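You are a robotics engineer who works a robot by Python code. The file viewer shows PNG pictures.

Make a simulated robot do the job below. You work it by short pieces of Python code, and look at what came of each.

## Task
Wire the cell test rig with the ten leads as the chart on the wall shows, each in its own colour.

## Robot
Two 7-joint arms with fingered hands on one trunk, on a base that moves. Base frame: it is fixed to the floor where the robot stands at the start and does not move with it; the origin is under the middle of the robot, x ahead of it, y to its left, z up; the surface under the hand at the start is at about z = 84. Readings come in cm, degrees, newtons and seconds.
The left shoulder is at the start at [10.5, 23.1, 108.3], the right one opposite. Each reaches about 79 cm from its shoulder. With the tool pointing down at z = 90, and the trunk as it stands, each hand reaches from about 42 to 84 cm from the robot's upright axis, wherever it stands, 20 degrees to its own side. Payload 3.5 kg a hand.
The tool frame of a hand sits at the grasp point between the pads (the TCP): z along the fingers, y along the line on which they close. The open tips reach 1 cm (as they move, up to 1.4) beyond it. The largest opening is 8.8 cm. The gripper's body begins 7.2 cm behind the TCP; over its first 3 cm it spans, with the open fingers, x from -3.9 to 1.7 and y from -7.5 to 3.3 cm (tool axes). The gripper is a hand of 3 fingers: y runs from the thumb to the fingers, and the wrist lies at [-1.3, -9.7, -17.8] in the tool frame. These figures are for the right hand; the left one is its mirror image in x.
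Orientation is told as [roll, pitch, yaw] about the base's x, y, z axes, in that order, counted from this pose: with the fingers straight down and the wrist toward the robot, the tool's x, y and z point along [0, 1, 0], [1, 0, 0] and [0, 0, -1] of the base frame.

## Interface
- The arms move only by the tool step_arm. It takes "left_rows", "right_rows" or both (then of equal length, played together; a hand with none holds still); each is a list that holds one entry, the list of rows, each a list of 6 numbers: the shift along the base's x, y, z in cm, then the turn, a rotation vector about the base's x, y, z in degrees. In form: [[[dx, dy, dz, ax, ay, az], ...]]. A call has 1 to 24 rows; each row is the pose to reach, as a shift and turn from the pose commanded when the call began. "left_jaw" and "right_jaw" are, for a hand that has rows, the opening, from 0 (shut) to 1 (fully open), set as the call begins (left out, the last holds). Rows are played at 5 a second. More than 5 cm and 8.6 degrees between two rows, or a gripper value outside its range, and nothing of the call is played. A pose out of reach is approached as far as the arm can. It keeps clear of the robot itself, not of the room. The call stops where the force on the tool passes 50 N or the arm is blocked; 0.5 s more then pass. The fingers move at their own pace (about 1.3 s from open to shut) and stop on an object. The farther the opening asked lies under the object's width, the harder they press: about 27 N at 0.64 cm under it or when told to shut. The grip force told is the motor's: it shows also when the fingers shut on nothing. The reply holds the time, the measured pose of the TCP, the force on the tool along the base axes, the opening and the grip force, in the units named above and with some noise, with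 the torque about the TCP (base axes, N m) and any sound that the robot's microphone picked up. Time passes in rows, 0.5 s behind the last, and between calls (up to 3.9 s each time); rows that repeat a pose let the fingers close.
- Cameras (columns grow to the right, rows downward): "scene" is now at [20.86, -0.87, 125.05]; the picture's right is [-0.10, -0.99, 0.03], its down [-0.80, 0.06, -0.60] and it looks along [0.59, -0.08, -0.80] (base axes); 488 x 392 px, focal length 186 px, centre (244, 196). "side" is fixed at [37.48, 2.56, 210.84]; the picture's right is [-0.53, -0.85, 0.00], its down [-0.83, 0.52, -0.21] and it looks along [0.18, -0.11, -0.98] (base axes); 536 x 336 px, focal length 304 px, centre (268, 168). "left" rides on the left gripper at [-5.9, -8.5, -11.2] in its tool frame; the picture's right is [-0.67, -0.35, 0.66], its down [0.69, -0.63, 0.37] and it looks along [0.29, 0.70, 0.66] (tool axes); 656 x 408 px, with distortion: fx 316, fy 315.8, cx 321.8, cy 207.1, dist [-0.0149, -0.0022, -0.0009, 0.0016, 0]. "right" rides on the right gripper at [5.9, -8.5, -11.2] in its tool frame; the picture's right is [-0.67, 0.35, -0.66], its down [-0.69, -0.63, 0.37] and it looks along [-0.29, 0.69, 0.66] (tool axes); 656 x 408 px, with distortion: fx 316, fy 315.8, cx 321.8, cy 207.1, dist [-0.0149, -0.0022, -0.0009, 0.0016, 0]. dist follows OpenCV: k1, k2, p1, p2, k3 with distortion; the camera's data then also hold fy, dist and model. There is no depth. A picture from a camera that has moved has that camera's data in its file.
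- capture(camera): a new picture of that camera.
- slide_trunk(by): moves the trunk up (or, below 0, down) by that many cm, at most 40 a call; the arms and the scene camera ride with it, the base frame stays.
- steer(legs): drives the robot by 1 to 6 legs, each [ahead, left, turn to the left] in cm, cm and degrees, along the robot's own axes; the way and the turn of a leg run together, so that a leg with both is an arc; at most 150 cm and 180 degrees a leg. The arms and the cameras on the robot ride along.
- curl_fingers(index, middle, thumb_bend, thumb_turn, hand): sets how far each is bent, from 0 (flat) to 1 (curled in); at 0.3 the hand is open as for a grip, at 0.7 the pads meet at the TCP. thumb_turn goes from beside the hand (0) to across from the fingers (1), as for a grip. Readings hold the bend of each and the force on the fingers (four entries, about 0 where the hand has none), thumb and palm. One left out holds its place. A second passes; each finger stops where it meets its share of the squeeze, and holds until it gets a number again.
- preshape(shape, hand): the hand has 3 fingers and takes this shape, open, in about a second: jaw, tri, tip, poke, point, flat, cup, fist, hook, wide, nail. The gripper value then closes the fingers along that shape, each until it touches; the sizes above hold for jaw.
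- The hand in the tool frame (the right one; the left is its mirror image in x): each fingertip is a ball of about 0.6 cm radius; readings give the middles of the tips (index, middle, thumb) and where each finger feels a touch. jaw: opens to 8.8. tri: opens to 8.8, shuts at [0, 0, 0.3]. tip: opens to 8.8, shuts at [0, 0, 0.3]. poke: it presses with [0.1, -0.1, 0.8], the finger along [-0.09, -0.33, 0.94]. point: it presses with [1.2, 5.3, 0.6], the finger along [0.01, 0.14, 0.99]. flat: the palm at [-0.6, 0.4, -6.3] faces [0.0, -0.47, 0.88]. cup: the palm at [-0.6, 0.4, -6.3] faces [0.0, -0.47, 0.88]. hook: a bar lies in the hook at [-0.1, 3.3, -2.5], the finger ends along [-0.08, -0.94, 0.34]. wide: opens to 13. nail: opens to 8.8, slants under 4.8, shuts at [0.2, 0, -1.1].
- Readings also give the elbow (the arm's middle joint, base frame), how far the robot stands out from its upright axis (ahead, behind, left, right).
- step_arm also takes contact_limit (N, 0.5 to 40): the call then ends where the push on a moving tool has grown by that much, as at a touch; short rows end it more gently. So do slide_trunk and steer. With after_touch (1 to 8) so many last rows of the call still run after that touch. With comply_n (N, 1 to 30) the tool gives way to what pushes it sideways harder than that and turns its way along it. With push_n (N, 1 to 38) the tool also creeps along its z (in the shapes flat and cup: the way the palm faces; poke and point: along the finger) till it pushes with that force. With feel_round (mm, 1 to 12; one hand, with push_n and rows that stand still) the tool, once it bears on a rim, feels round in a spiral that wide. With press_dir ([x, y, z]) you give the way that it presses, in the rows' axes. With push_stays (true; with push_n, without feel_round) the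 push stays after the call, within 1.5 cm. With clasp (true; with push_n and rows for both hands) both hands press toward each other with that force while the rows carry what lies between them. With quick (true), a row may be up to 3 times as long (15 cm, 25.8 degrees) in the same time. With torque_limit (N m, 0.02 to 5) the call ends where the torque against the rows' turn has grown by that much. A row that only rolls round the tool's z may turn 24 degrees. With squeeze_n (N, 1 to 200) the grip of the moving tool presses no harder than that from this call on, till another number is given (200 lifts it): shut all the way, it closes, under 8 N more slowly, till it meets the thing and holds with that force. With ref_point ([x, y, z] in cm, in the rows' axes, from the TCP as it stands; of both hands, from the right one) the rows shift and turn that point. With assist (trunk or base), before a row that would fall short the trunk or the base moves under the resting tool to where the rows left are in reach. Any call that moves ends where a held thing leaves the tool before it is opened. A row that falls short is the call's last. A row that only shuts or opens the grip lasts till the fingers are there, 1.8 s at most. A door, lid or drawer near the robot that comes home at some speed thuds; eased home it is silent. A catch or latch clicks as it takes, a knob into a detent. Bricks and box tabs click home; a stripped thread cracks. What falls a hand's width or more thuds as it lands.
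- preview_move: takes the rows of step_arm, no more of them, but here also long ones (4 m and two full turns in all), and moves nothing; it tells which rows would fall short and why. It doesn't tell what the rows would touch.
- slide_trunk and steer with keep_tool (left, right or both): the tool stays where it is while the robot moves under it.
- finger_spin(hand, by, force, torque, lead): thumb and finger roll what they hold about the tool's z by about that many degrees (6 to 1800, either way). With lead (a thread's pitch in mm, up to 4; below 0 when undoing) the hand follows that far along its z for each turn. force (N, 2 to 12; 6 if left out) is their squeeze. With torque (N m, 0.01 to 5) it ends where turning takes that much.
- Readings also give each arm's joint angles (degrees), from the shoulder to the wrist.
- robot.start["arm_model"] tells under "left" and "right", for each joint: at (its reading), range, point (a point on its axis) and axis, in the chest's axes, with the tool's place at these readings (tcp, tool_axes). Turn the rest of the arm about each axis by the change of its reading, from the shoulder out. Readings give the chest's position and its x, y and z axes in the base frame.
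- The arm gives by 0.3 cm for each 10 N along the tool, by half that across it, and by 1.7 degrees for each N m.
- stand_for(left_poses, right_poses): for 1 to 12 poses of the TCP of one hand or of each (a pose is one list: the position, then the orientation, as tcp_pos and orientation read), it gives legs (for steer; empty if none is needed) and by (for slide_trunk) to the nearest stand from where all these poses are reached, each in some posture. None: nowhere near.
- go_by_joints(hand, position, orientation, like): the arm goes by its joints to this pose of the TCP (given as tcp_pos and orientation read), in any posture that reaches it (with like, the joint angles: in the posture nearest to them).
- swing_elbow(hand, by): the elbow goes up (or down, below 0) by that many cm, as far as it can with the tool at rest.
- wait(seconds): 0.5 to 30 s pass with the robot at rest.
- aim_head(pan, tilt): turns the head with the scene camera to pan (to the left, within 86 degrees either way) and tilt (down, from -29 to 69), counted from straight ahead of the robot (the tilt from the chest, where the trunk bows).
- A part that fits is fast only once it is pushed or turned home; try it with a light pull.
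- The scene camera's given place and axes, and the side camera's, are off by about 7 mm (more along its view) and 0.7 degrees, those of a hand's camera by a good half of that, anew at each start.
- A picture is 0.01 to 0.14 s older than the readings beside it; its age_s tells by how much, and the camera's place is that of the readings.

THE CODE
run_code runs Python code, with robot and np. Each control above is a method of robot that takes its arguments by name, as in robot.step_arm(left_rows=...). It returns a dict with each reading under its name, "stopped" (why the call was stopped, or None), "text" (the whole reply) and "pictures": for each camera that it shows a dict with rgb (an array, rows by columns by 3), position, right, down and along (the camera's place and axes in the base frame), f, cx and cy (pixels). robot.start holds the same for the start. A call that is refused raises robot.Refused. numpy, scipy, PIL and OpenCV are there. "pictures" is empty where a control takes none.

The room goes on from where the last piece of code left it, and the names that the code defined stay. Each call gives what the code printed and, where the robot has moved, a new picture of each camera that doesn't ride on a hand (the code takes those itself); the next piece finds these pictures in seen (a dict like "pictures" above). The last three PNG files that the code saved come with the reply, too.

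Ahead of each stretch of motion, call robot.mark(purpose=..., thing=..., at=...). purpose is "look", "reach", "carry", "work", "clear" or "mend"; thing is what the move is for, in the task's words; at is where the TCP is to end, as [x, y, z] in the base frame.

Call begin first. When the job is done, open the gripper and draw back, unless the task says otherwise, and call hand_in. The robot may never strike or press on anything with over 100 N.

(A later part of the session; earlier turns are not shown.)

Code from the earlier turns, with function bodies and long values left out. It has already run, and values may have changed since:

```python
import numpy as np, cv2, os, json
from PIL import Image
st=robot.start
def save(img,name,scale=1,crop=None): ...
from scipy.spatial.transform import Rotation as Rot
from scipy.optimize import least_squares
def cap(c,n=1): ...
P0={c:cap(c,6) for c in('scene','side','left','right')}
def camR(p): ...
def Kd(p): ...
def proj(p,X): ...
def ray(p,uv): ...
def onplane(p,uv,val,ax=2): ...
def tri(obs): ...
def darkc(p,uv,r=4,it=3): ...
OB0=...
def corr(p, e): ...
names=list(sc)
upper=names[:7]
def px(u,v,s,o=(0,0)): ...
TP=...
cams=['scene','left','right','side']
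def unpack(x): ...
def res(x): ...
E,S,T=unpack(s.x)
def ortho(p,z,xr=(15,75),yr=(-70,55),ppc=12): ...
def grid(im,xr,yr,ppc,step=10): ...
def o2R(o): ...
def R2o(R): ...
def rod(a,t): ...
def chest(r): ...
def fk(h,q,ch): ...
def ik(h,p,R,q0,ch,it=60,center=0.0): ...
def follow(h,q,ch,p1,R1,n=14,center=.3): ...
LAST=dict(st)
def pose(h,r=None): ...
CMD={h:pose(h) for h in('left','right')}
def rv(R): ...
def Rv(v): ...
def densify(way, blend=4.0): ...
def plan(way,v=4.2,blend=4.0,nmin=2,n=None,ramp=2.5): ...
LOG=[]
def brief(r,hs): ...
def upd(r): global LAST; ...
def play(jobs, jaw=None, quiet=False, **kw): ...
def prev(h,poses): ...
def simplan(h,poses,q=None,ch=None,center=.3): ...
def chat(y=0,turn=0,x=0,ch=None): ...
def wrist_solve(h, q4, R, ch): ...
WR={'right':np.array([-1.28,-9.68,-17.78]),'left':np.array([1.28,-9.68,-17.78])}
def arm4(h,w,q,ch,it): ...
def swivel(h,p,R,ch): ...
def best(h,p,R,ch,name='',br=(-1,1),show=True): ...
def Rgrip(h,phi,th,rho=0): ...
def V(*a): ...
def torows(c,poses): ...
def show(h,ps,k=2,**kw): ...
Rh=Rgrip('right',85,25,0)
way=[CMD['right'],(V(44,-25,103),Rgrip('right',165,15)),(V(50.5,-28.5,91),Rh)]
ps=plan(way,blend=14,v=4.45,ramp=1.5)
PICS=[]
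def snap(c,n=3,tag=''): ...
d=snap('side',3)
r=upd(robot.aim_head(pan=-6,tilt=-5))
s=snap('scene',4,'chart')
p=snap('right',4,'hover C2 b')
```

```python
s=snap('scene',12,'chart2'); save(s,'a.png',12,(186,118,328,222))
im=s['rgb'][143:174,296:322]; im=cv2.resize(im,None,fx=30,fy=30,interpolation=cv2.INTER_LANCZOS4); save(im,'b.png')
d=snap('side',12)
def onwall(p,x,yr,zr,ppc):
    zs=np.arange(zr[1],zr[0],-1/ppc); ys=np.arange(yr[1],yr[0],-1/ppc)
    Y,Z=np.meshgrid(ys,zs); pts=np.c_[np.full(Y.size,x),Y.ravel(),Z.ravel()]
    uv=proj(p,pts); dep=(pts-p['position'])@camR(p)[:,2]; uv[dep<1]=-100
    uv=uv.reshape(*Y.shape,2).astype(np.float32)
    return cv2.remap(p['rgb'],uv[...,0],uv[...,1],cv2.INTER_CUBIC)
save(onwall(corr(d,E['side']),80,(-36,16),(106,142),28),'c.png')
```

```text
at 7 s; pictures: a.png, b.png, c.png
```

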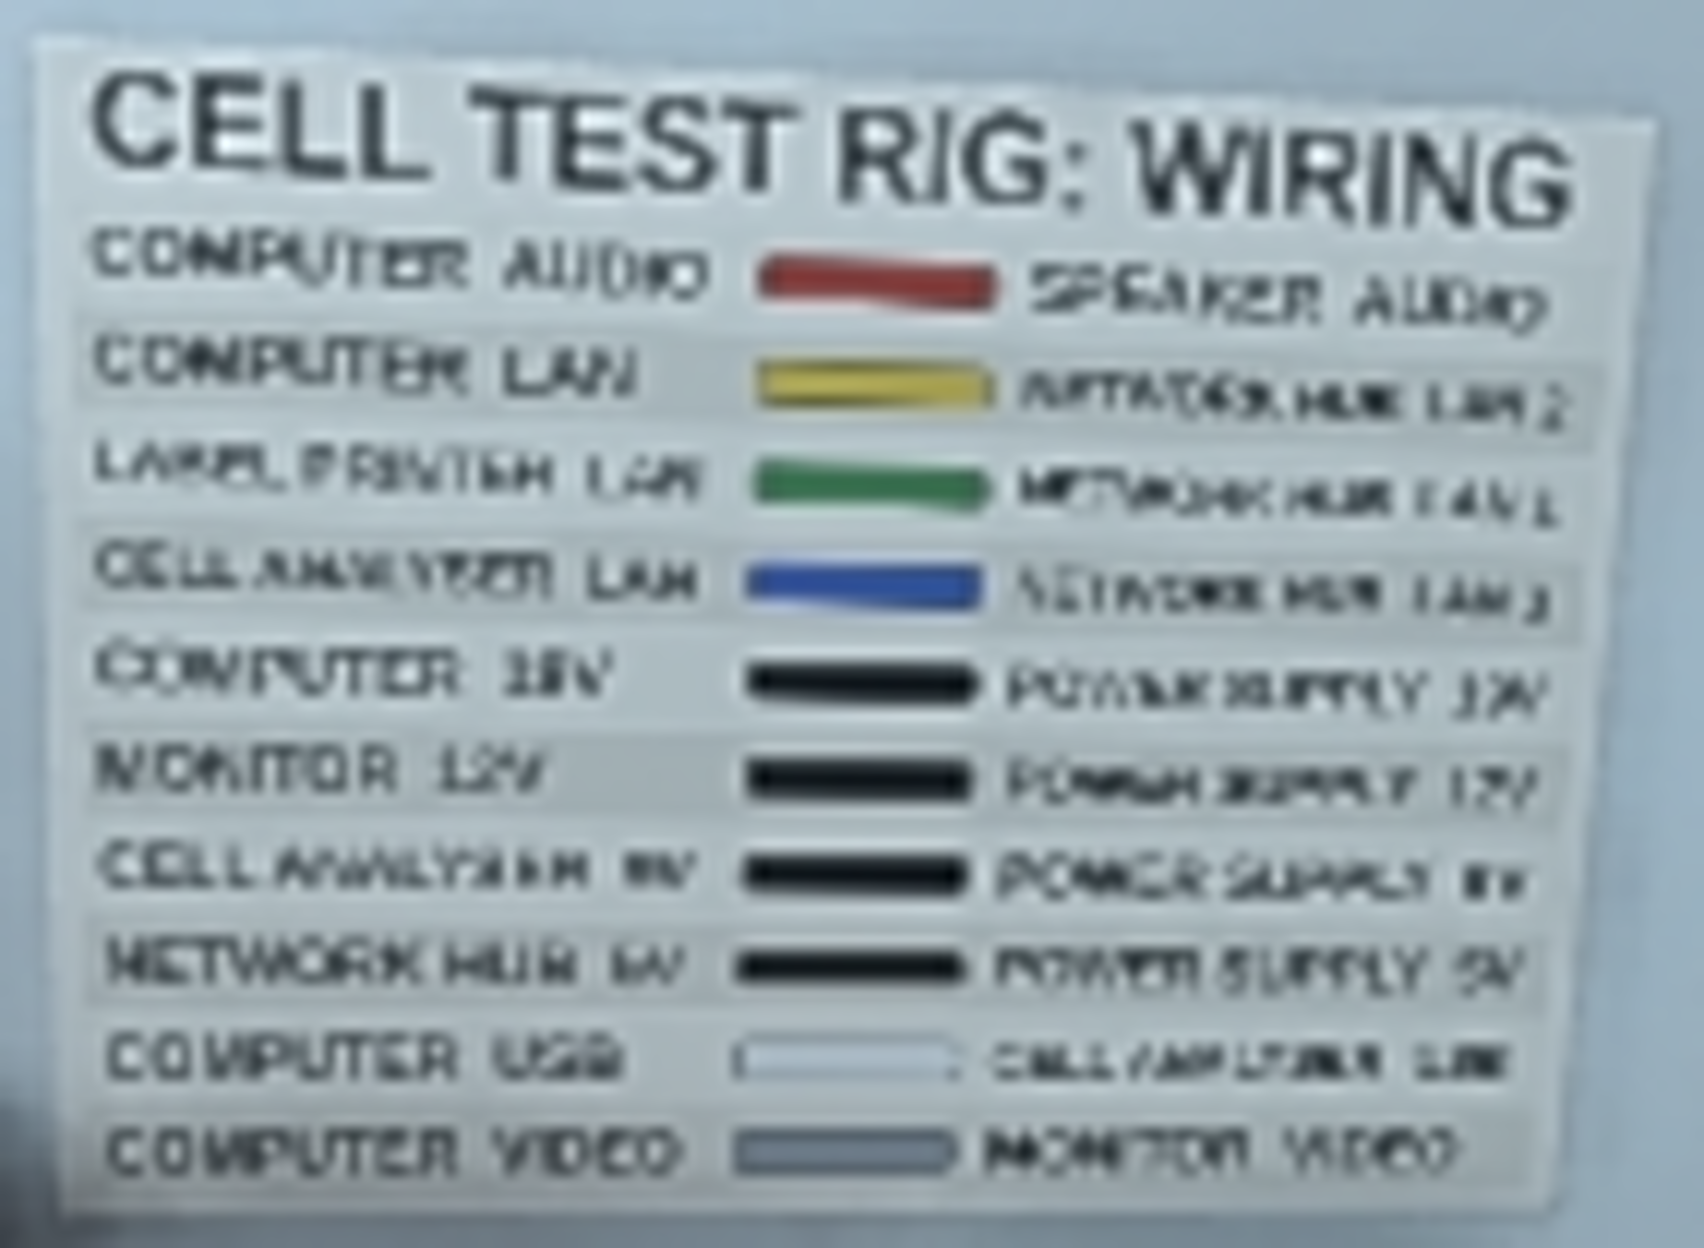

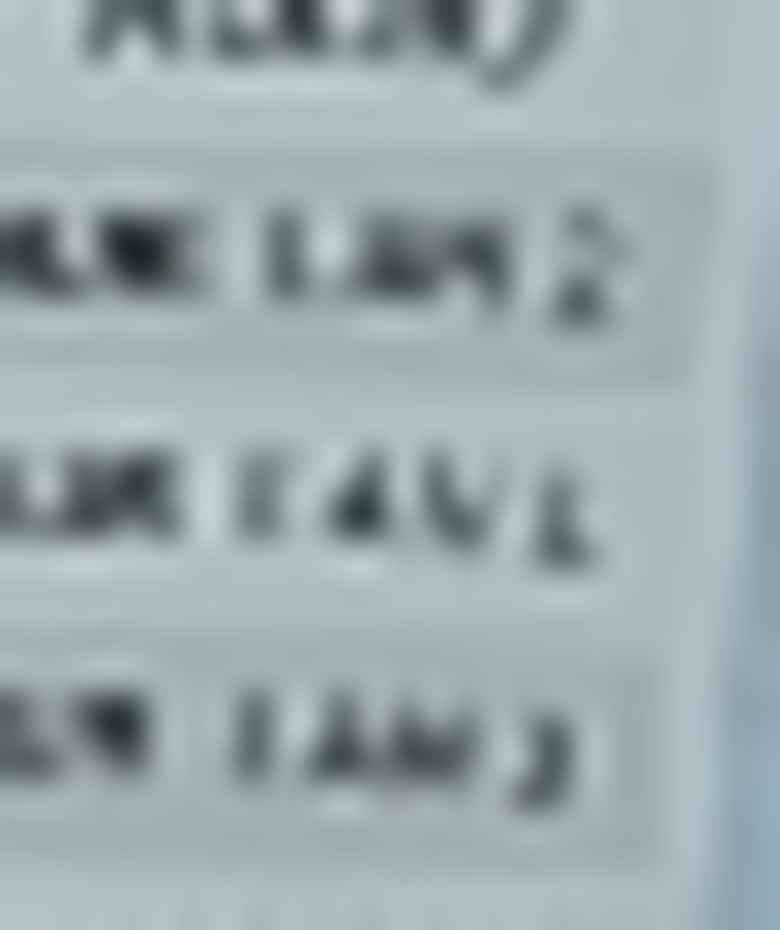

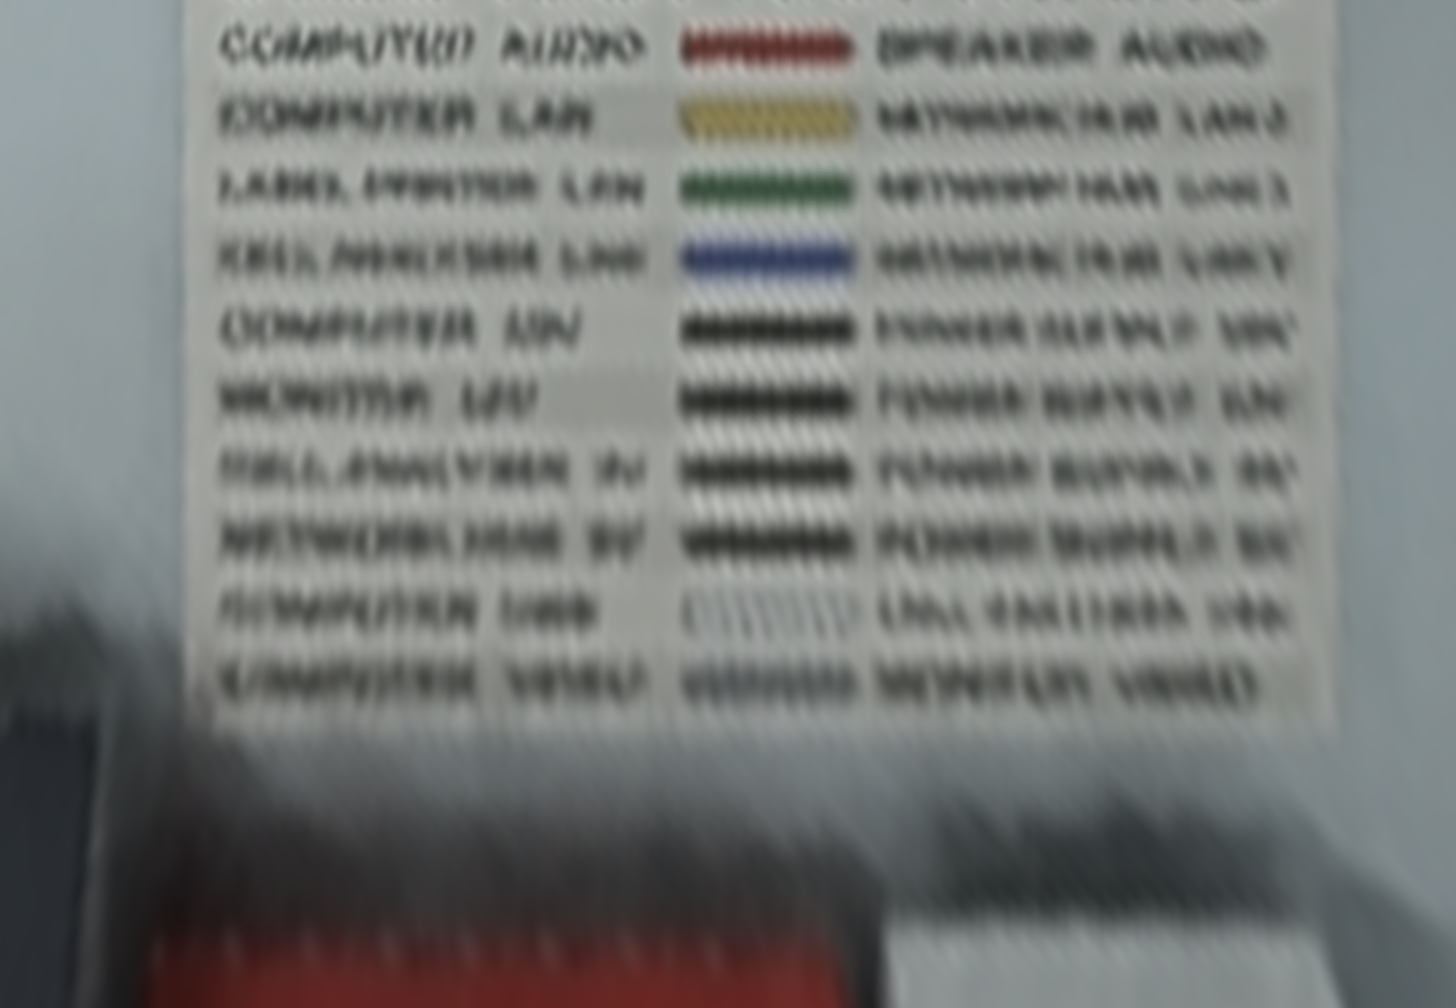

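```python
robot.mark(purpose='look',thing='table and chart',at=[50.5,-28.5,91])
r=upd(robot.aim_head(pan=4,tilt=27))
s=snap('scene',10,'work pose'); save(s,'a.png',3)
uv=proj(corr(s,E['scene']),[[80,-5,138],[80,-30,118]]); print(uv)
save(s,'b.png',12,(270,0,410,90))
```

```text
[[290.53 -47.06]
 [376.59  73.92]]
at 8 s; pictures: scene, side, a.png, b.png
```

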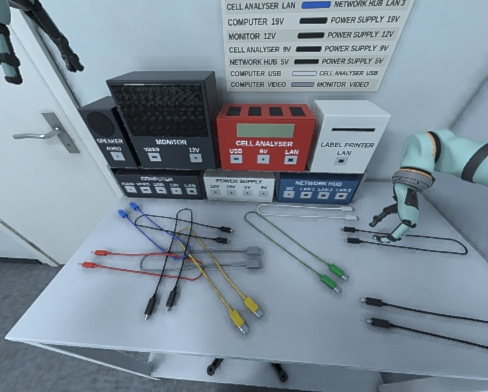

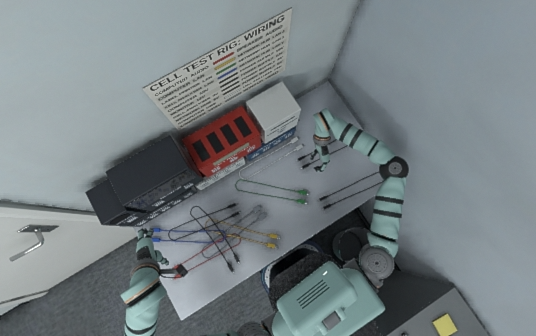

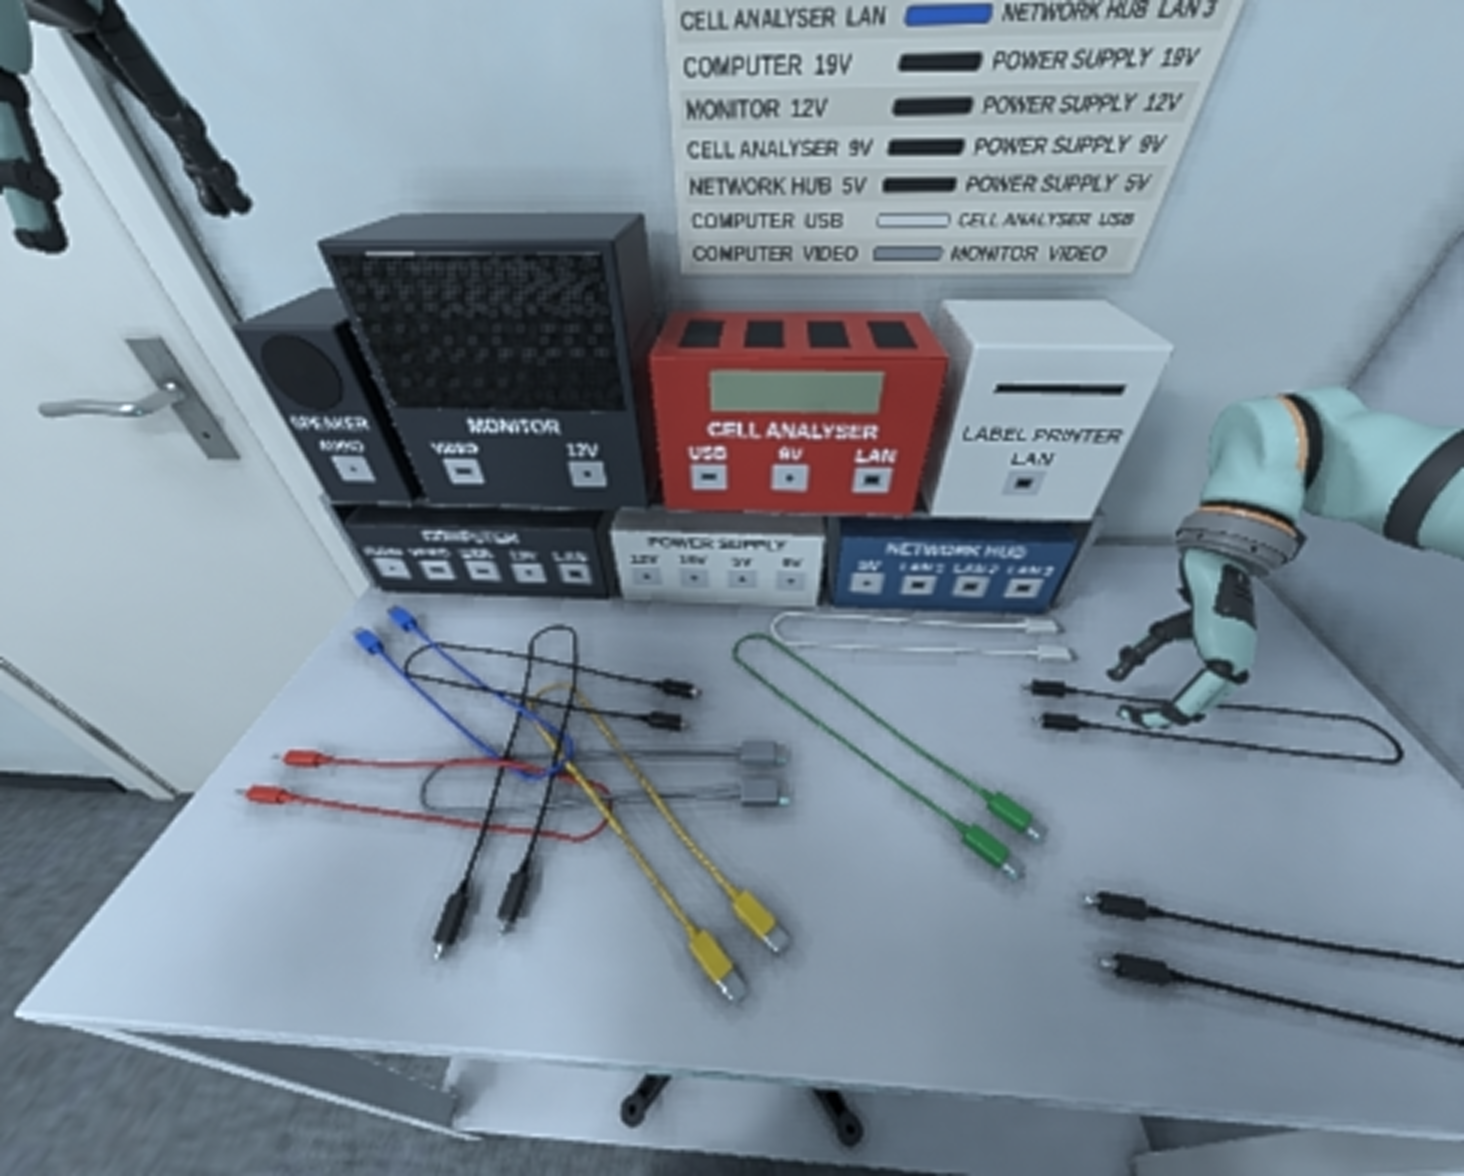

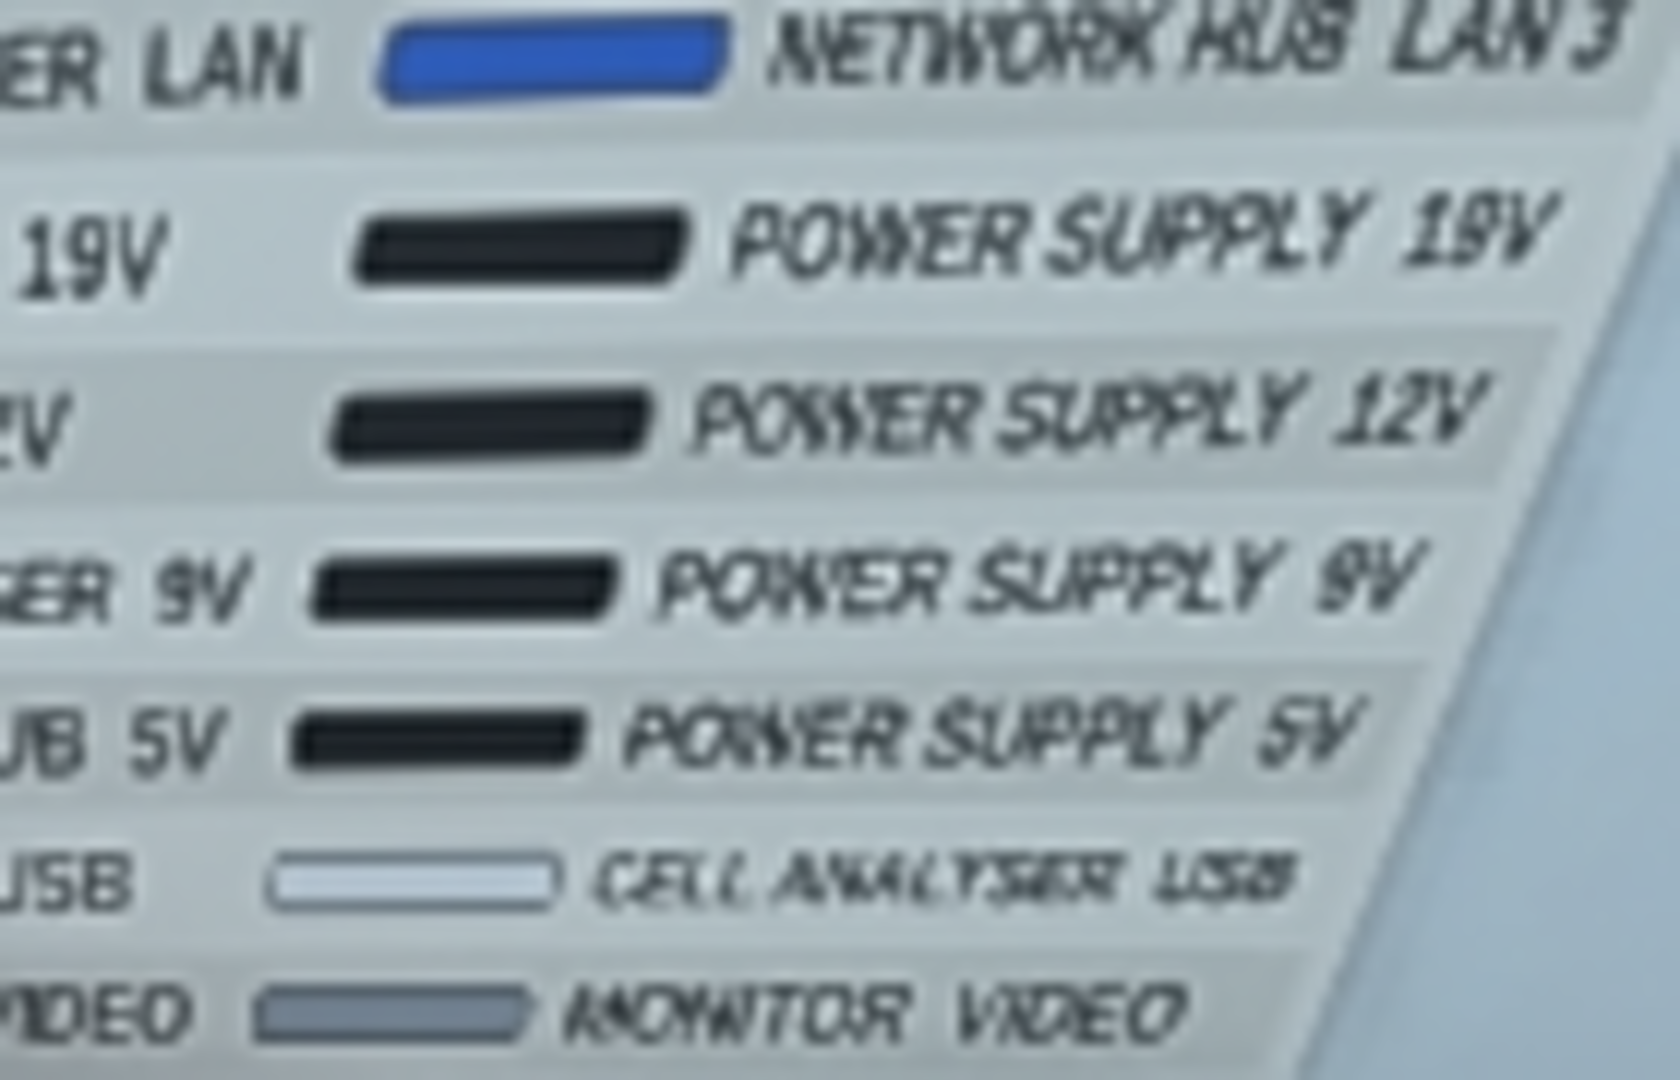

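```python
def view(p,crop,scale,name=None,pts=None,lines=None,circ=None,gamma=1.0,ticks=True):
    x0,y0,x1,y1=crop; im=p['rgb'][y0:y1,x0:x1].astype(float)
    if gamma!=1: im=255*(im/255)**gamma
    im=cv2.resize(im.astype(np.uint8),None,fx=scale,fy=scale,interpolation=cv2.INTER_CUBIC)
    f=lambda uv:tuple(int(round(t*16)) for t in((uv[0]-x0+.5)*scale-.5,(uv[1]-y0+.5)*scale-.5))
    for uv in (pts if pts is not None else []): cv2.circle(im,f(uv),40,(255,0,255),-1,cv2.LINE_AA,4)
    for l in (lines or []):
        col=l[2] if len(l)>2 else (0,255,0); cv2.line(im,f(l[0]),f(l[1]),col,1,cv2.LINE_AA,4)
    for uv,r_ in (circ or []): cv2.circle(im,f(uv),int(r_*scale*16),(255,255,0),1,cv2.LINE_AA,4)
    if ticks:
        stp=10 if scale>=4 else 50
        for u in range((x0//stp+1)*stp,x1,stp):
            c=int((u-x0+.5)*scale); cv2.line(im,(c,0),(c,8),(255,0,0),1); cv2.putText(im,str(u),(c-12,20),0,.4,(255,0,0),1)
        for v in range((y0//stp+1)*stp,y1,stp):
            c=int((v-y0+.5)*scale); cv2.line(im,(0,c),(8,c),(255,0,0),1); cv2.putText(im,str(v),(10,c+4),0,.4,(255,0,0),1)
    if name: Image.fromarray(im).save(name)
    return im
def tipcirc(p,h,stt):
    t,R=pose(h,stt); X=np.array(stt[h+'_fingertips'])@R.T+t
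    return [(uv,0.6*p['f']/((x-p['position'])@camR(p)[:,2])) for uv,x in zip(proj(p,X),X)]
p=PICS[4]; print(p['tag'])
view(p,(180,200,380,380),7,'a.png',circ=tipcirc(p,'right',p['state']),gamma=.6)
view(P0['right'],(220,170,400,408),5,'b.png',circ=tipcirc(P0['right'],'right',st),gamma=.6)
view(p,(290,120,370,200),12,'c.png',gamma=.6)
for q in (PICS[0],p):
    t,R=pose('right',q['state']); print(R.T@(q['position']-t),(R.T@camR(q)).T)
```

```text
hover C2 b
[  5.88  -8.64 -11.26] [[-0.67  0.35 -0.65]
 [-0.68 -0.63  0.36]
 [-0.29  0.69  0.66]]
[  5.79  -8.6  -11.13] [[-0.67  0.35 -0.66]
 [-0.69 -0.63  0.36]
 [-0.29  0.69  0.66]]
at 8 s; pictures: a.png, b.png, c.png
```

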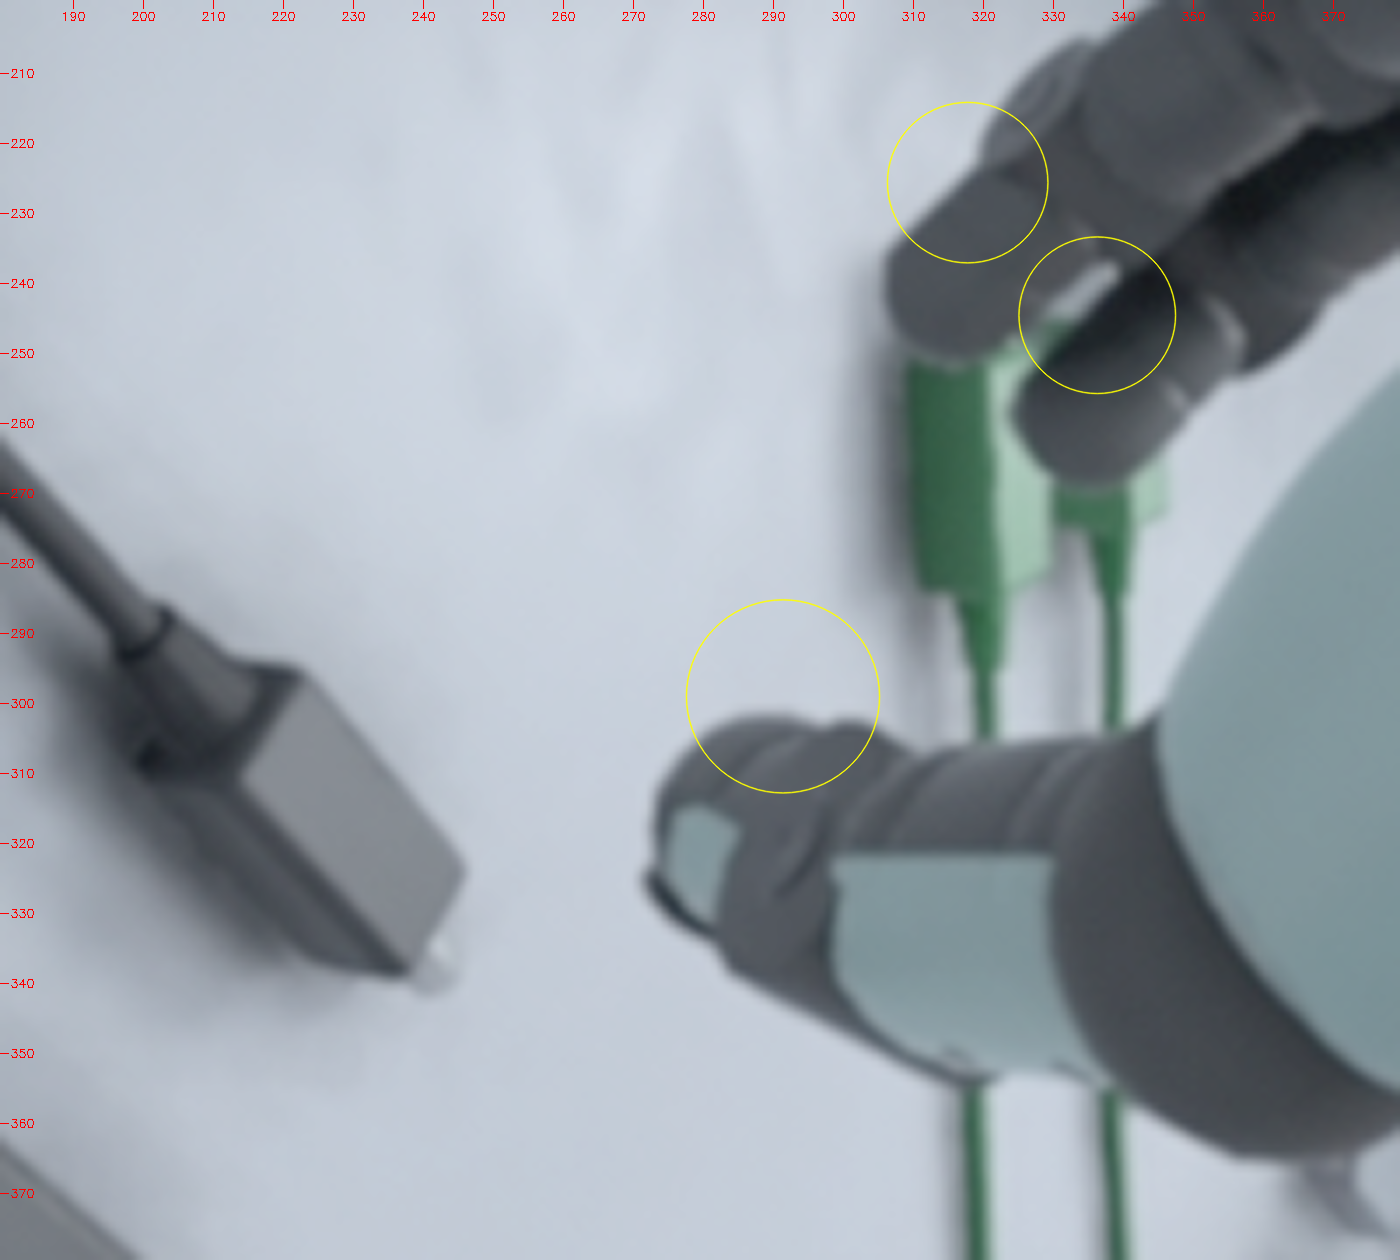

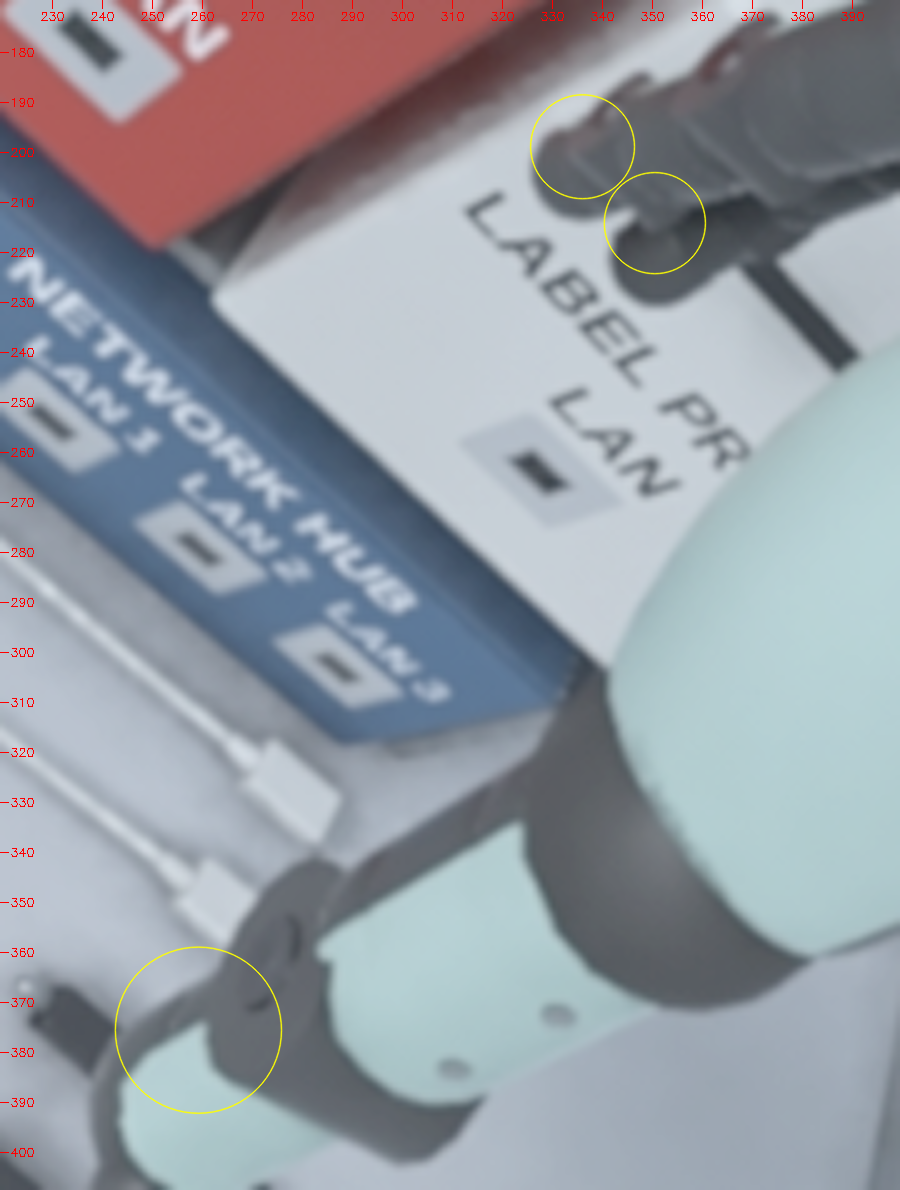

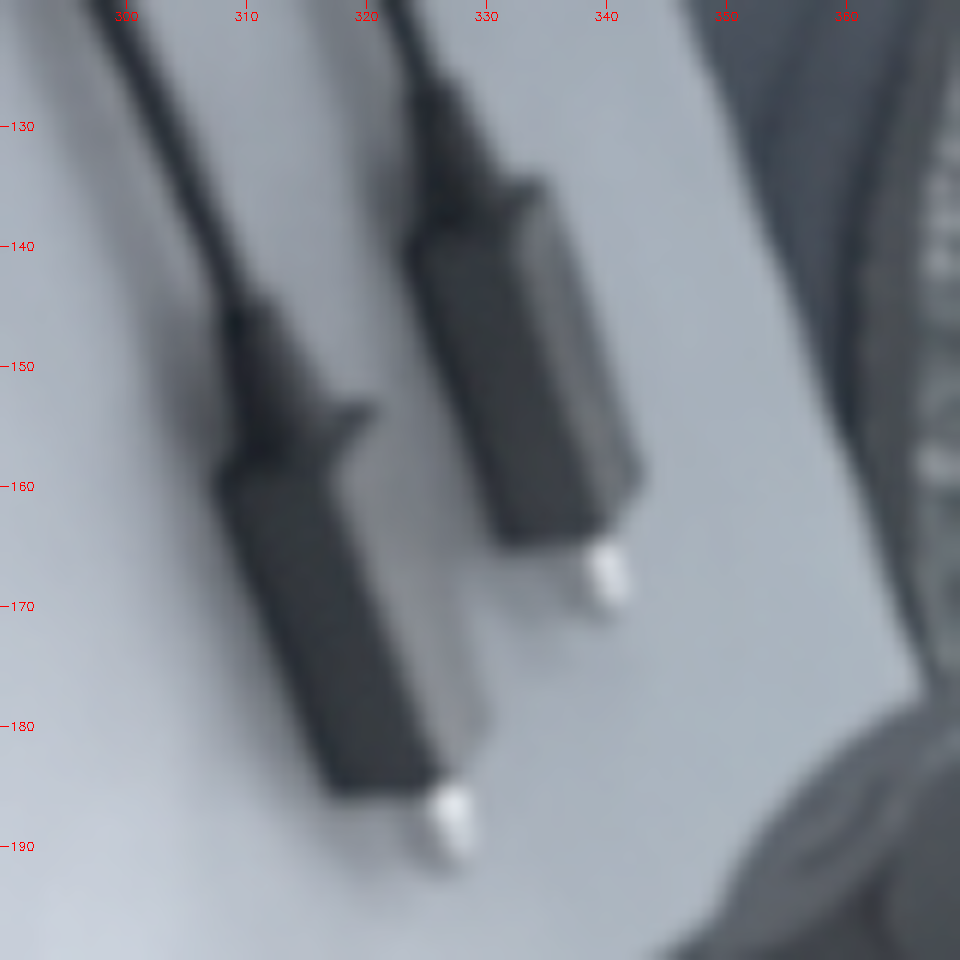

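```python
def gray(p): return p['rgb'].astype(np.float32).mean(2)
a,b=PICS[0],PICS[4]
for sl in ((slice(280,350),slice(185,260)),(slice(120,200),slice(290,350))):
    W_=np.eye(2,3,dtype=np.float32); cc,W_=cv2.findTransformECC(gray(a)[sl],gray(b)[sl],W_,cv2.MOTION_TRANSLATION); print('image shift',W_[:,2])
print('predicted',proj(b,[52,-26,85])-proj(a,[52,-26,85]),proj(b,[35,-24,85])-proj(a,[35,-24,85]),rv(camR(b)@camR(a).T))
p2=snap('right',4,'hover C2 c'); print(p2['position'],rv(camR(p2)@camR(b).T),LAST['right_tcp_pos'],LAST['right_orientation'])
W_=np.eye(2,3,dtype=np.float32); print(cv2.findTransformECC(gray(b)[280:350,185:260],gray(p2)[280:350,185:260],W_,cv2.MOTION_TRANSLATION)[1][:,2])
for q in PICS: print(q['id'],q['cam'],q['tag'],q['position'],q['along'].round(4))
for L in [st]+LOG: print(L['left_tcp_pos'],L['left_orientation'],L['right_tcp_pos'],L['right_orientation'],L['right_elbow'],L['chest position'])
l2=snap('left',3); print(l2['position'],P0['left']['position'],rv(camR(l2)@camR(P0['left']).T))
W_=np.eye(2,3,dtype=np.float32); print(cv2.findTransformECC(gray(P0['left'])[150:330,360:560],gray(l2)[150:330,360:560],W_,cv2.MOTION_TRANSLATION)[1][:,2],proj(l2,S['cU'])-proj(P0['left'],S['cU']))
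```

```text
image shift [-0.61  0.03]
image shift [-0.22 -0.46]
predicted [[ 0.59 -1.29]] [[ 0.59 -1.36]] [0.11 0.07 0.02]
[ 58.29 -39.36  98.54] [-0. -0. -0.] [50.55, -28.71, 90.93] [-25.0, -0.2, 175.1]
[-0.01  0.04]
0 right hover C2 [ 58.26 -39.48  98.71] [-0.64  0.6  -0.48]
1 scene  [ 20.89  -0.93 125.04] [ 0.59 -0.08 -0.8 ]
2 side  [ 37.48   2.56 210.84] [ 0.18 -0.11 -0.98]
3 scene chart [ 23.13  -1.   132.3 ] [ 0.98 -0.1  -0.16]
4 right hover C2 b [ 58.3  -39.36  98.54] [-0.65  0.6  -0.48]
5 scene chart2 [ 23.13  -1.   132.3 ] [ 0.98 -0.1  -0.16]
6 side  [ 37.48   2.56 210.84] [ 0.18 -0.11 -0.98]
7 scene work pose [ 22.11   0.67 126.85] [ 0.75  0.06 -0.66]
8 right hover C2 c [ 58.29 -39.36  98.54] [-0.65  0.6  -0.48]
[49.98, 29.9, 123.52] [-0.1, 0.0, 0.1] [53.42, -13.34, 114.75] [0.0, 0.1, 0.0] [30.36, -38.85, 124.99] [4.83, 0.05, 106.69]
[49.96, 29.85, 123.5] [-0.1, 0.0, 0.1] [50.5, -28.69, 91.01] [-25.0, -0.1, 175.1] [32.31, -44.18, 112.31] [4.86, 0.0, 106.68]
[49.98, 29.85, 123.48] [-0.1, 0.0, 0.1] [50.55, -28.71, 90.93] [-25.0, -0.2, 175.1] [32.31, -44.18, 112.31] [4.87, 0.0, 106.68]
[49.98, 29.85, 123.49] [-0.1, 0.0, 0.1] [50.55, -28.71, 90.93] [-25.0, -0.2, 175.1] [32.31, -44.18, 112.31] [4.87, 0.0, 106.68]
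[ 41.67  23.86 134.74] [ 41.51  24.15 134.67] [ 0.11  0.06 -0.06]
[-0.49  0.09] [[-0.49  1.51]]
at 8 s; pictures: none, as the robot has not moved
```

```python
W_=np.eye(2,3,dtype=np.float32); print('own thumb shift',cv2.findTransformECC(gray(PICS[0])[230:340,400:520],gray(PICS[4])[230:340,400:520],W_,cv2.MOTION_TRANSLATION)[1][:,2])
for c in cams:
    P0[c]['cam']=c; P0[c]['state']=dict(st); P0[c]['tag']='start'; PICS.append(P0[c]); P0[c]['id']=len(PICS)-1
MNT={}
for h in('left','right'):
    qs=[q for q in PICS if q['cam']==h]; Rs=[pose(h,q['state'])[1].T@camR(q) for q in qs]
    ts=[pose(h,q['state'])[1].T@(q['position']-pose(h,q['state'])[0]) for q in qs]; print(h,np.array(ts))
    MNT[h]=(V(5.9*(1 if h=='right' else -1),-8.5,-11.2),Rot.from_matrix(np.array(Rs)).mean().as_matrix())
def nominal(p):
    if p['cam'] not in MNT: return p
    h=p['cam']; t,R=pose(h,p['state']); q=dict(p); q['position']=t+R@MNT[h][0]; q['right'],q['down'],q['along']=(R@MNT[h][1]).T; return q
OBS=[]  # (pic id, kind, name, local, uv, sigma)
for c in OB0:
    for k,uv in OB0[c].items(): OBS.append((P0[c]['id'],'sock',k,None,uv,.3 if not(c=='left' and k in('cA','spk')) else 1.))
for i in(5,7):
    q=corr(PICS[i],E['scene'])
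    for k in names:
        g=proj(q,S[k])[0]; uv=darkc(PICS[i],g,2,5); OBS.append((i,'sock',k,None,uv,.3))
        if np.linalg.norm(uv-g)>1: print(i,k,uv-g)
for k,o in TP.items():
    for c,uv in o.items(): OBS.append((P0[c]['id'],'plug',k,(0,0,0),uv,.8))
for k,uv in (('C1',(680,206)),('C2',(699,264))): OBS.append((P0['scene']['id'],'plug',k,(0,0,0),px(*uv,6,(200,140)),.8))
def addc(i,k,s,o,d):
    m={'f':1,'b':-1,'l':1,'r':-1,'t':1,'u':-1}
    for n,uv in d.items(): OBS.append((i,'plug',k,tuple(m[c] for c in n),px(*uv,s,o),.7))
addc(4,'C2',7,(180,200),{'brt':(241,776),'blt':(303,680),'flt':(466,872),'frt':(408,974),'bru':(137,768),'fru':(312,952)})
addc(4,'C1',6,(120,250),{'brt':(272,812),'blt':(356,678),'flt':(540,838),'bru':(180,775)})
addc(4,'D1',12,(290,120),{'bru':(218,478),'fru':(330,798),'frt':(445,790),'brt':(332,470),'blt':(378,405),'flt':(492,718)})
addc(4,'D2',12,(290,120),{'bru':(403,248),'fru':(500,548),'frt':(607,538),'brt':(510,235),'blt':(547,178),'flt':(645,475)})
tips4=np.array(PICS[4]['state']['right_fingertips'])
for j,uv in enumerate(((317,240),(335,258.5),(287.5,316))): OBS.append((4,'tip',j,tips4[j],V(*uv),2.))
def ptype(n): return {'blu':'lan','yel':'lan','grn':'lan','whi':'usb','gre':'hdmi','red':'aud'}.get(n[:3],'dc')
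DIM={'dc':V(3,1.2,1.2),'lan':V(3,1.6,1.4),'usb':V(3,1.7,1.),'hdmi':V(3,2.1,1.1),'aud':V(3,1.1,1.1)}
PLG={k:V(*T[k][:2],{'blu':57,'whi':-91,'yel':-140,'grn':-138,'A1':180,'A2':180,'B1':-97,'B2':-97,'D1':84,'D2':84}[k[:3]]) for k in T}
PLG['C1']=V(55.7,-26.4,85);PLG['C2']=V(52,-26.1,85)
DEV={k:('comp' if k[0]=='c' else 'hub' if k[0]=='h' else 'ps' if k in('p12','p19','p5','p9') else k[:2]) for k in names}
PAR={'E_'+c:E[c].copy() for c in cams}; PAR.update({'y_'+k:V(S[k][1]) for k in names}); PAR.update({'dx_'+d:V(0) for d in set(DEV.values())})
PAR.update({'rack':V(66.4,0,100.3,87.8),'zt':V(84.)}); PAR.update({'dim_'+k:v.copy() for k,v in DIM.items()}); PAR.update({'pl_'+k:v for k,v in PLG.items()})
def sock(k,P=None):
    P=P or PAR; y=P['y_'+k][0]; r_=P['rack']; return V(r_[0]+r_[1]*y/100+P['dx_'+DEV[k]][0],y,r_[2] if k in upper else r_[3])
def plugpt(k,loc,P=None):
    P=P or PAR; d=P['dim_'+ptype(k)]; x,y,phi=P['pl_'+k]
    return V(x,y,P['zt'][0]+d[2]/2)+Rv([0,0,phi])@(np.array(loc)*d/2)
def calib(p,P=None,own=True):
    P=P or PAR; q=corr(nominal(p),P['E_'+p['cam']])
    if own and 'd_%d'%p['id'] in P: q=corr(q,P['d_%d'%p['id']])
    return q
EXTRA=[]
def bundle(verbose=True,loss='soft_l1'):
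    ids=sorted({o[0] for o in OBS})
    for i in ids: PAR.setdefault('d_%d'%i,np.zeros(6))
    keys=list(PAR); off=np.cumsum([0]+[len(PAR[k]) for k in keys]); x0=np.concatenate([PAR[k] for k in keys])
    by={i:[o for o in OBS if o[0]==i] for i in ids}; init={k:v.copy() for k,v in PAR.items()}
    def un(x): return {k:x[off[j]:off[j+1]] for j,k in enumerate(keys)}
    def picres(i,P):
        p=PICS[i]; q=calib(p,P); X=[]
        for o in by[i]:
            if o[1]=='sock': X.append(sock(o[2],P)+(0 if o[3] is None else np.r_[0,np.array(o[3])*P['plate']/2]))
            elif o[1]=='plug': X.append(plugpt(o[2],o[3],P))
            else:
                d=P['d_%d'%i]; q0=calib(p,P,False); t,R=pose(p['cam'],p['state']); xc=camR(q0).T@(t+R@o[3]-q0['position']); X.append(q['position']+camR(q)@xc)
        return ((proj(q,np.array(X))-np.array([o[4] for o in by[i]]))/np.array([o[5] for o in by[i]])[:,None]).ravel()
    def pri(P):
        r=[]
        for k,v in P.items():
            if k[:2]=='E_': r+=list(v/((1 if k[2]=='s' else .6)*V(.5,.5,.8,.5,.5,.5)))
            elif k[:2]=='d_': r+=list(v/V(.06,.06,.06,.08,.08,.08))
            elif k[:3]=='dx_': r+=list(v/.05)
            elif k[:4]=='dim_': r+=list((v-DIM[k[4:]])/.3)
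            elif k[:3]=='pl_': r+=list((v-init[k])/V(3,3,5))
        for f in EXTRA: r+=list(np.atleast_1d(f(P)))
        return np.array(r)
    def res(x):
        P=un(x); return np.concatenate([picres(i,P) for i in ids]+[pri(P)])
    def jac(x):
        P=un(x); base=[picres(i,P) for i in ids]; pb=pri(P); ro=np.cumsum([0]+[len(b) for b in base]); J=np.zeros((ro[-1]+len(pb),len(x)))
        for j,k in enumerate(keys):
            if k[:2]=='d_': aff=[n for n,i in enumerate(ids) if k=='d_%d'%i]
            elif k[:2]=='E_': aff=[n for n,i in enumerate(ids) if PICS[i]['cam']==k[2:]]
            elif k[:2]=='y_': aff=[n for n,i in enumerate(ids) if any(o[1]=='sock' and o[2]==k[2:] for o in by[i])]
            elif k[:3]=='pl_': aff=[n for n,i in enumerate(ids) if any(o[1]=='plug' and o[2]==k[3:] for o in by[i])]
            else: aff=range(len(ids))
            for c in range(off[j],off[j+1]):
                x2=x.copy(); x2[c]+=1e-4; P2=un(x2)
                for n in aff: J[ro[n]:ro[n+1],c]=(picres(ids[n],P2)-base[n])/1e-4
                J[ro[-1]:,c]=(pri(P2)-pb)/1e-4
        return J
    s=least_squares(res,x0,jac,loss=loss,f_scale=2,max_nfev=15,xtol=1e-5,ftol=1e-5); PAR.update({k:v.copy() for k,v in un(s.x).items()})
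    global SIG
    SIG=un(np.sqrt(np.diag(np.linalg.pinv(s.jac.T@s.jac))))
    if verbose:
        for i in ids: print(i,PICS[i]['cam'],PICS[i]['tag'],'rms/sig %.2f'%np.sqrt(np.mean(picres(i,PAR)**2)),PAR['d_%d'%i])
        for k in PAR:
            if k[:2]=='E_' or k in('rack','zt','dim_dc','plate'): print(k,PAR[k],'+-',SIG[k])
        print({k:round(float(PAR['y_'+k][0]),2) for k in names}); print({k:round(float(v[0]),2) for k,v in PAR.items() if k[:3]=='dx_'})
bundle()
for k in('C1','C2','D1','D2'): print(k,PAR['pl_'+k],SIG['pl_'+k])
```

```text
own thumb shift [ 0.04 -0.02]
left [[ -6.    -8.32 -11.24]
 [ -5.75  -8.48 -11.14]]
right [[  5.88  -8.64 -11.26]
 [  5.79  -8.6  -11.13]
 [  5.79  -8.59 -11.13]
 [  5.91  -8.35 -11.16]]
5 spk [-0.21 -1.11]
5 monV [-0.55 -0.93]
5 cA [-0.45 -1.02]
5 cV [ 0.3  -1.03]
5 cU [ 0.08 -1.01]
4 right hover C2 b rms/sig 0.58 [ 0.    0.01 -0.   -0.01  0.01 -0.01]
5 scene chart2 rms/sig 0.39 [ 0.01  0.    0.01 -0.    0.   -0.01]
7 scene work pose rms/sig 0.25 [-0.    0.01  0.   -0.01 -0.    0.01]
10 scene start rms/sig 0.30 [-0.01 -0.   -0.01  0.    0.01  0.  ]
11 left start rms/sig 0.34 [-0.01  0.   -0.01  0.01 -0.   -0.02]
12 right start rms/sig 0.50 [ 0.    0.01  0.01 -0.01  0.01 -0.  ]
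13 side start rms/sig 0.35 [ 0.    0.    0.   -0.    0.01 -0.  ]
E_scene [-0.01  0.6  -1.06 -0.61  0.26 -0.03] +- [0.13 0.12 0.13 0.15 0.12 0.1 ]
E_left [-0.27  0.12 -0.35  0.08 -0.07 -0.25] +- [0.18 0.16 0.18 0.17 0.17 0.15]
E_right [-0.   -0.37  0.76  0.03  0.2  -0.15] +- [0.07 0.08 0.16 0.16 0.16 0.14]
E_side [ 0.22  0.04  0.29 -0.08  0.37 -0.14] +- [0.47 0.46 0.48 0.22 0.22 0.24]
rack [ 66.33   0.05 100.45  87.97] +- [0.18 0.29 0.19 0.24]
zt [84.19] +- [0.13]
dim_dc [2.71 0.96 1.04] +- [0.04 0.03 0.03]
{'spk': 40.5, 'monV': 29.48, 'mon12': 17.57, 'anU': 6.13, 'an9': -1.36, 'anL': -8.86, 'prL': -22.34, 'cA': 42.05, 'cV': 36.74, 'cU': 31.66, 'c19': 26.47, 'cL': 21.3, 'p12': 13.41, 'p19': 8.22, 'p5': 3.03, 'p9': -2.15, 'h5': -10.14, 'h1': -15.52, 'h2': -20.9, 'h3': -26.31}
{'dx_mo': 0.0, 'dx_ps': 0.01, 'dx_sp': 0.0, 'dx_an': -0.0, 'dx_comp': 0.02, 'dx_pr': 0.0, 'dx_hub': -0.03}
C1 [ 55.75 -26.47  86.03] [0.1  0.11 0.8 ]
C2 [ 52.   -26.2   85.95] [0.09 0.1  0.71]
D1 [ 36.82 -24.83  82.19] [0.13 0.11 1.61]
D2 [ 33.04 -24.35  82.79] [0.15 0.12 1.82]
at 8 s; pictures: none, as the robot has not moved
```

```python
def sync(h): CMD[h]=pose(h)
def avec(phi): return V(np.cos(np.radians(phi)),np.sin(np.radians(phi)),0)
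def tipsW(h,r=None):
    r=r or LAST; t,R=pose(h,r); return np.array(r[h+'_fingertips'])@R.T+t
sync('right')
g=V(52.0,-26.2,0)-0.5*avec(86); Rg=Rgrip('right',86,23)
way=[CMD['right'],(g+[0,0,87.2],Rg),(g+[0,0,84.9],Rg)]
ps=plan(way,blend=1.5,v=0.6,ramp=1); print(len(ps))
robot.mark(purpose='reach',thing='black lead, first plug',at=[*g[:2],85.3])
r=play({'right':ps},jaw={'right':0.26},contact_limit=2.5)
print(tipsW('right'),g)
p=snap('right',3,'at C2'); view(p,(220,190,420,370),6,'a.png',gamma=.6)
```

```text
13
right tcp [51.97, -26.51, 85.31] [-23.0, 0.2, 176.1] F [-0.2, -1.3, 0.6] M [0.0, -0.01, 0.01] w 2.22 g 0.0 ff [0.2, 0.0, 0.0, 0.0, 0.0, 0.0]
   q [94.6, 64.3, -89.5, 70.4, -87.1, 124.1, -24.3] elbow [34.48, -42.07, 109.6] tips [[0.46, 1.67, 0.43], [-0.87, 1.66, 0.35], [0.03, -1.85, 0.28]]
   stopped: stopped in row 13 (right hand): the force on the tool changed by as much as was asked; the commanded pose now lies on the row's line, as far along as the tool got | clock: 11.7 | right joints allow a turn about the tool's z of: [140.0, -190.0] | stopped in row 13 (right hand): the force on the tool changed by as much as was asked; the commanded pose now lies on the row's line, as far along as the tool got
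[[ 50.29 -26.65  84.73]
 [ 50.38 -25.46  85.32]
 [ 53.82 -26.55  85.05]] [ 51.97 -26.7    0.  ]
at 12 s; pictures: scene, side, a.png
```

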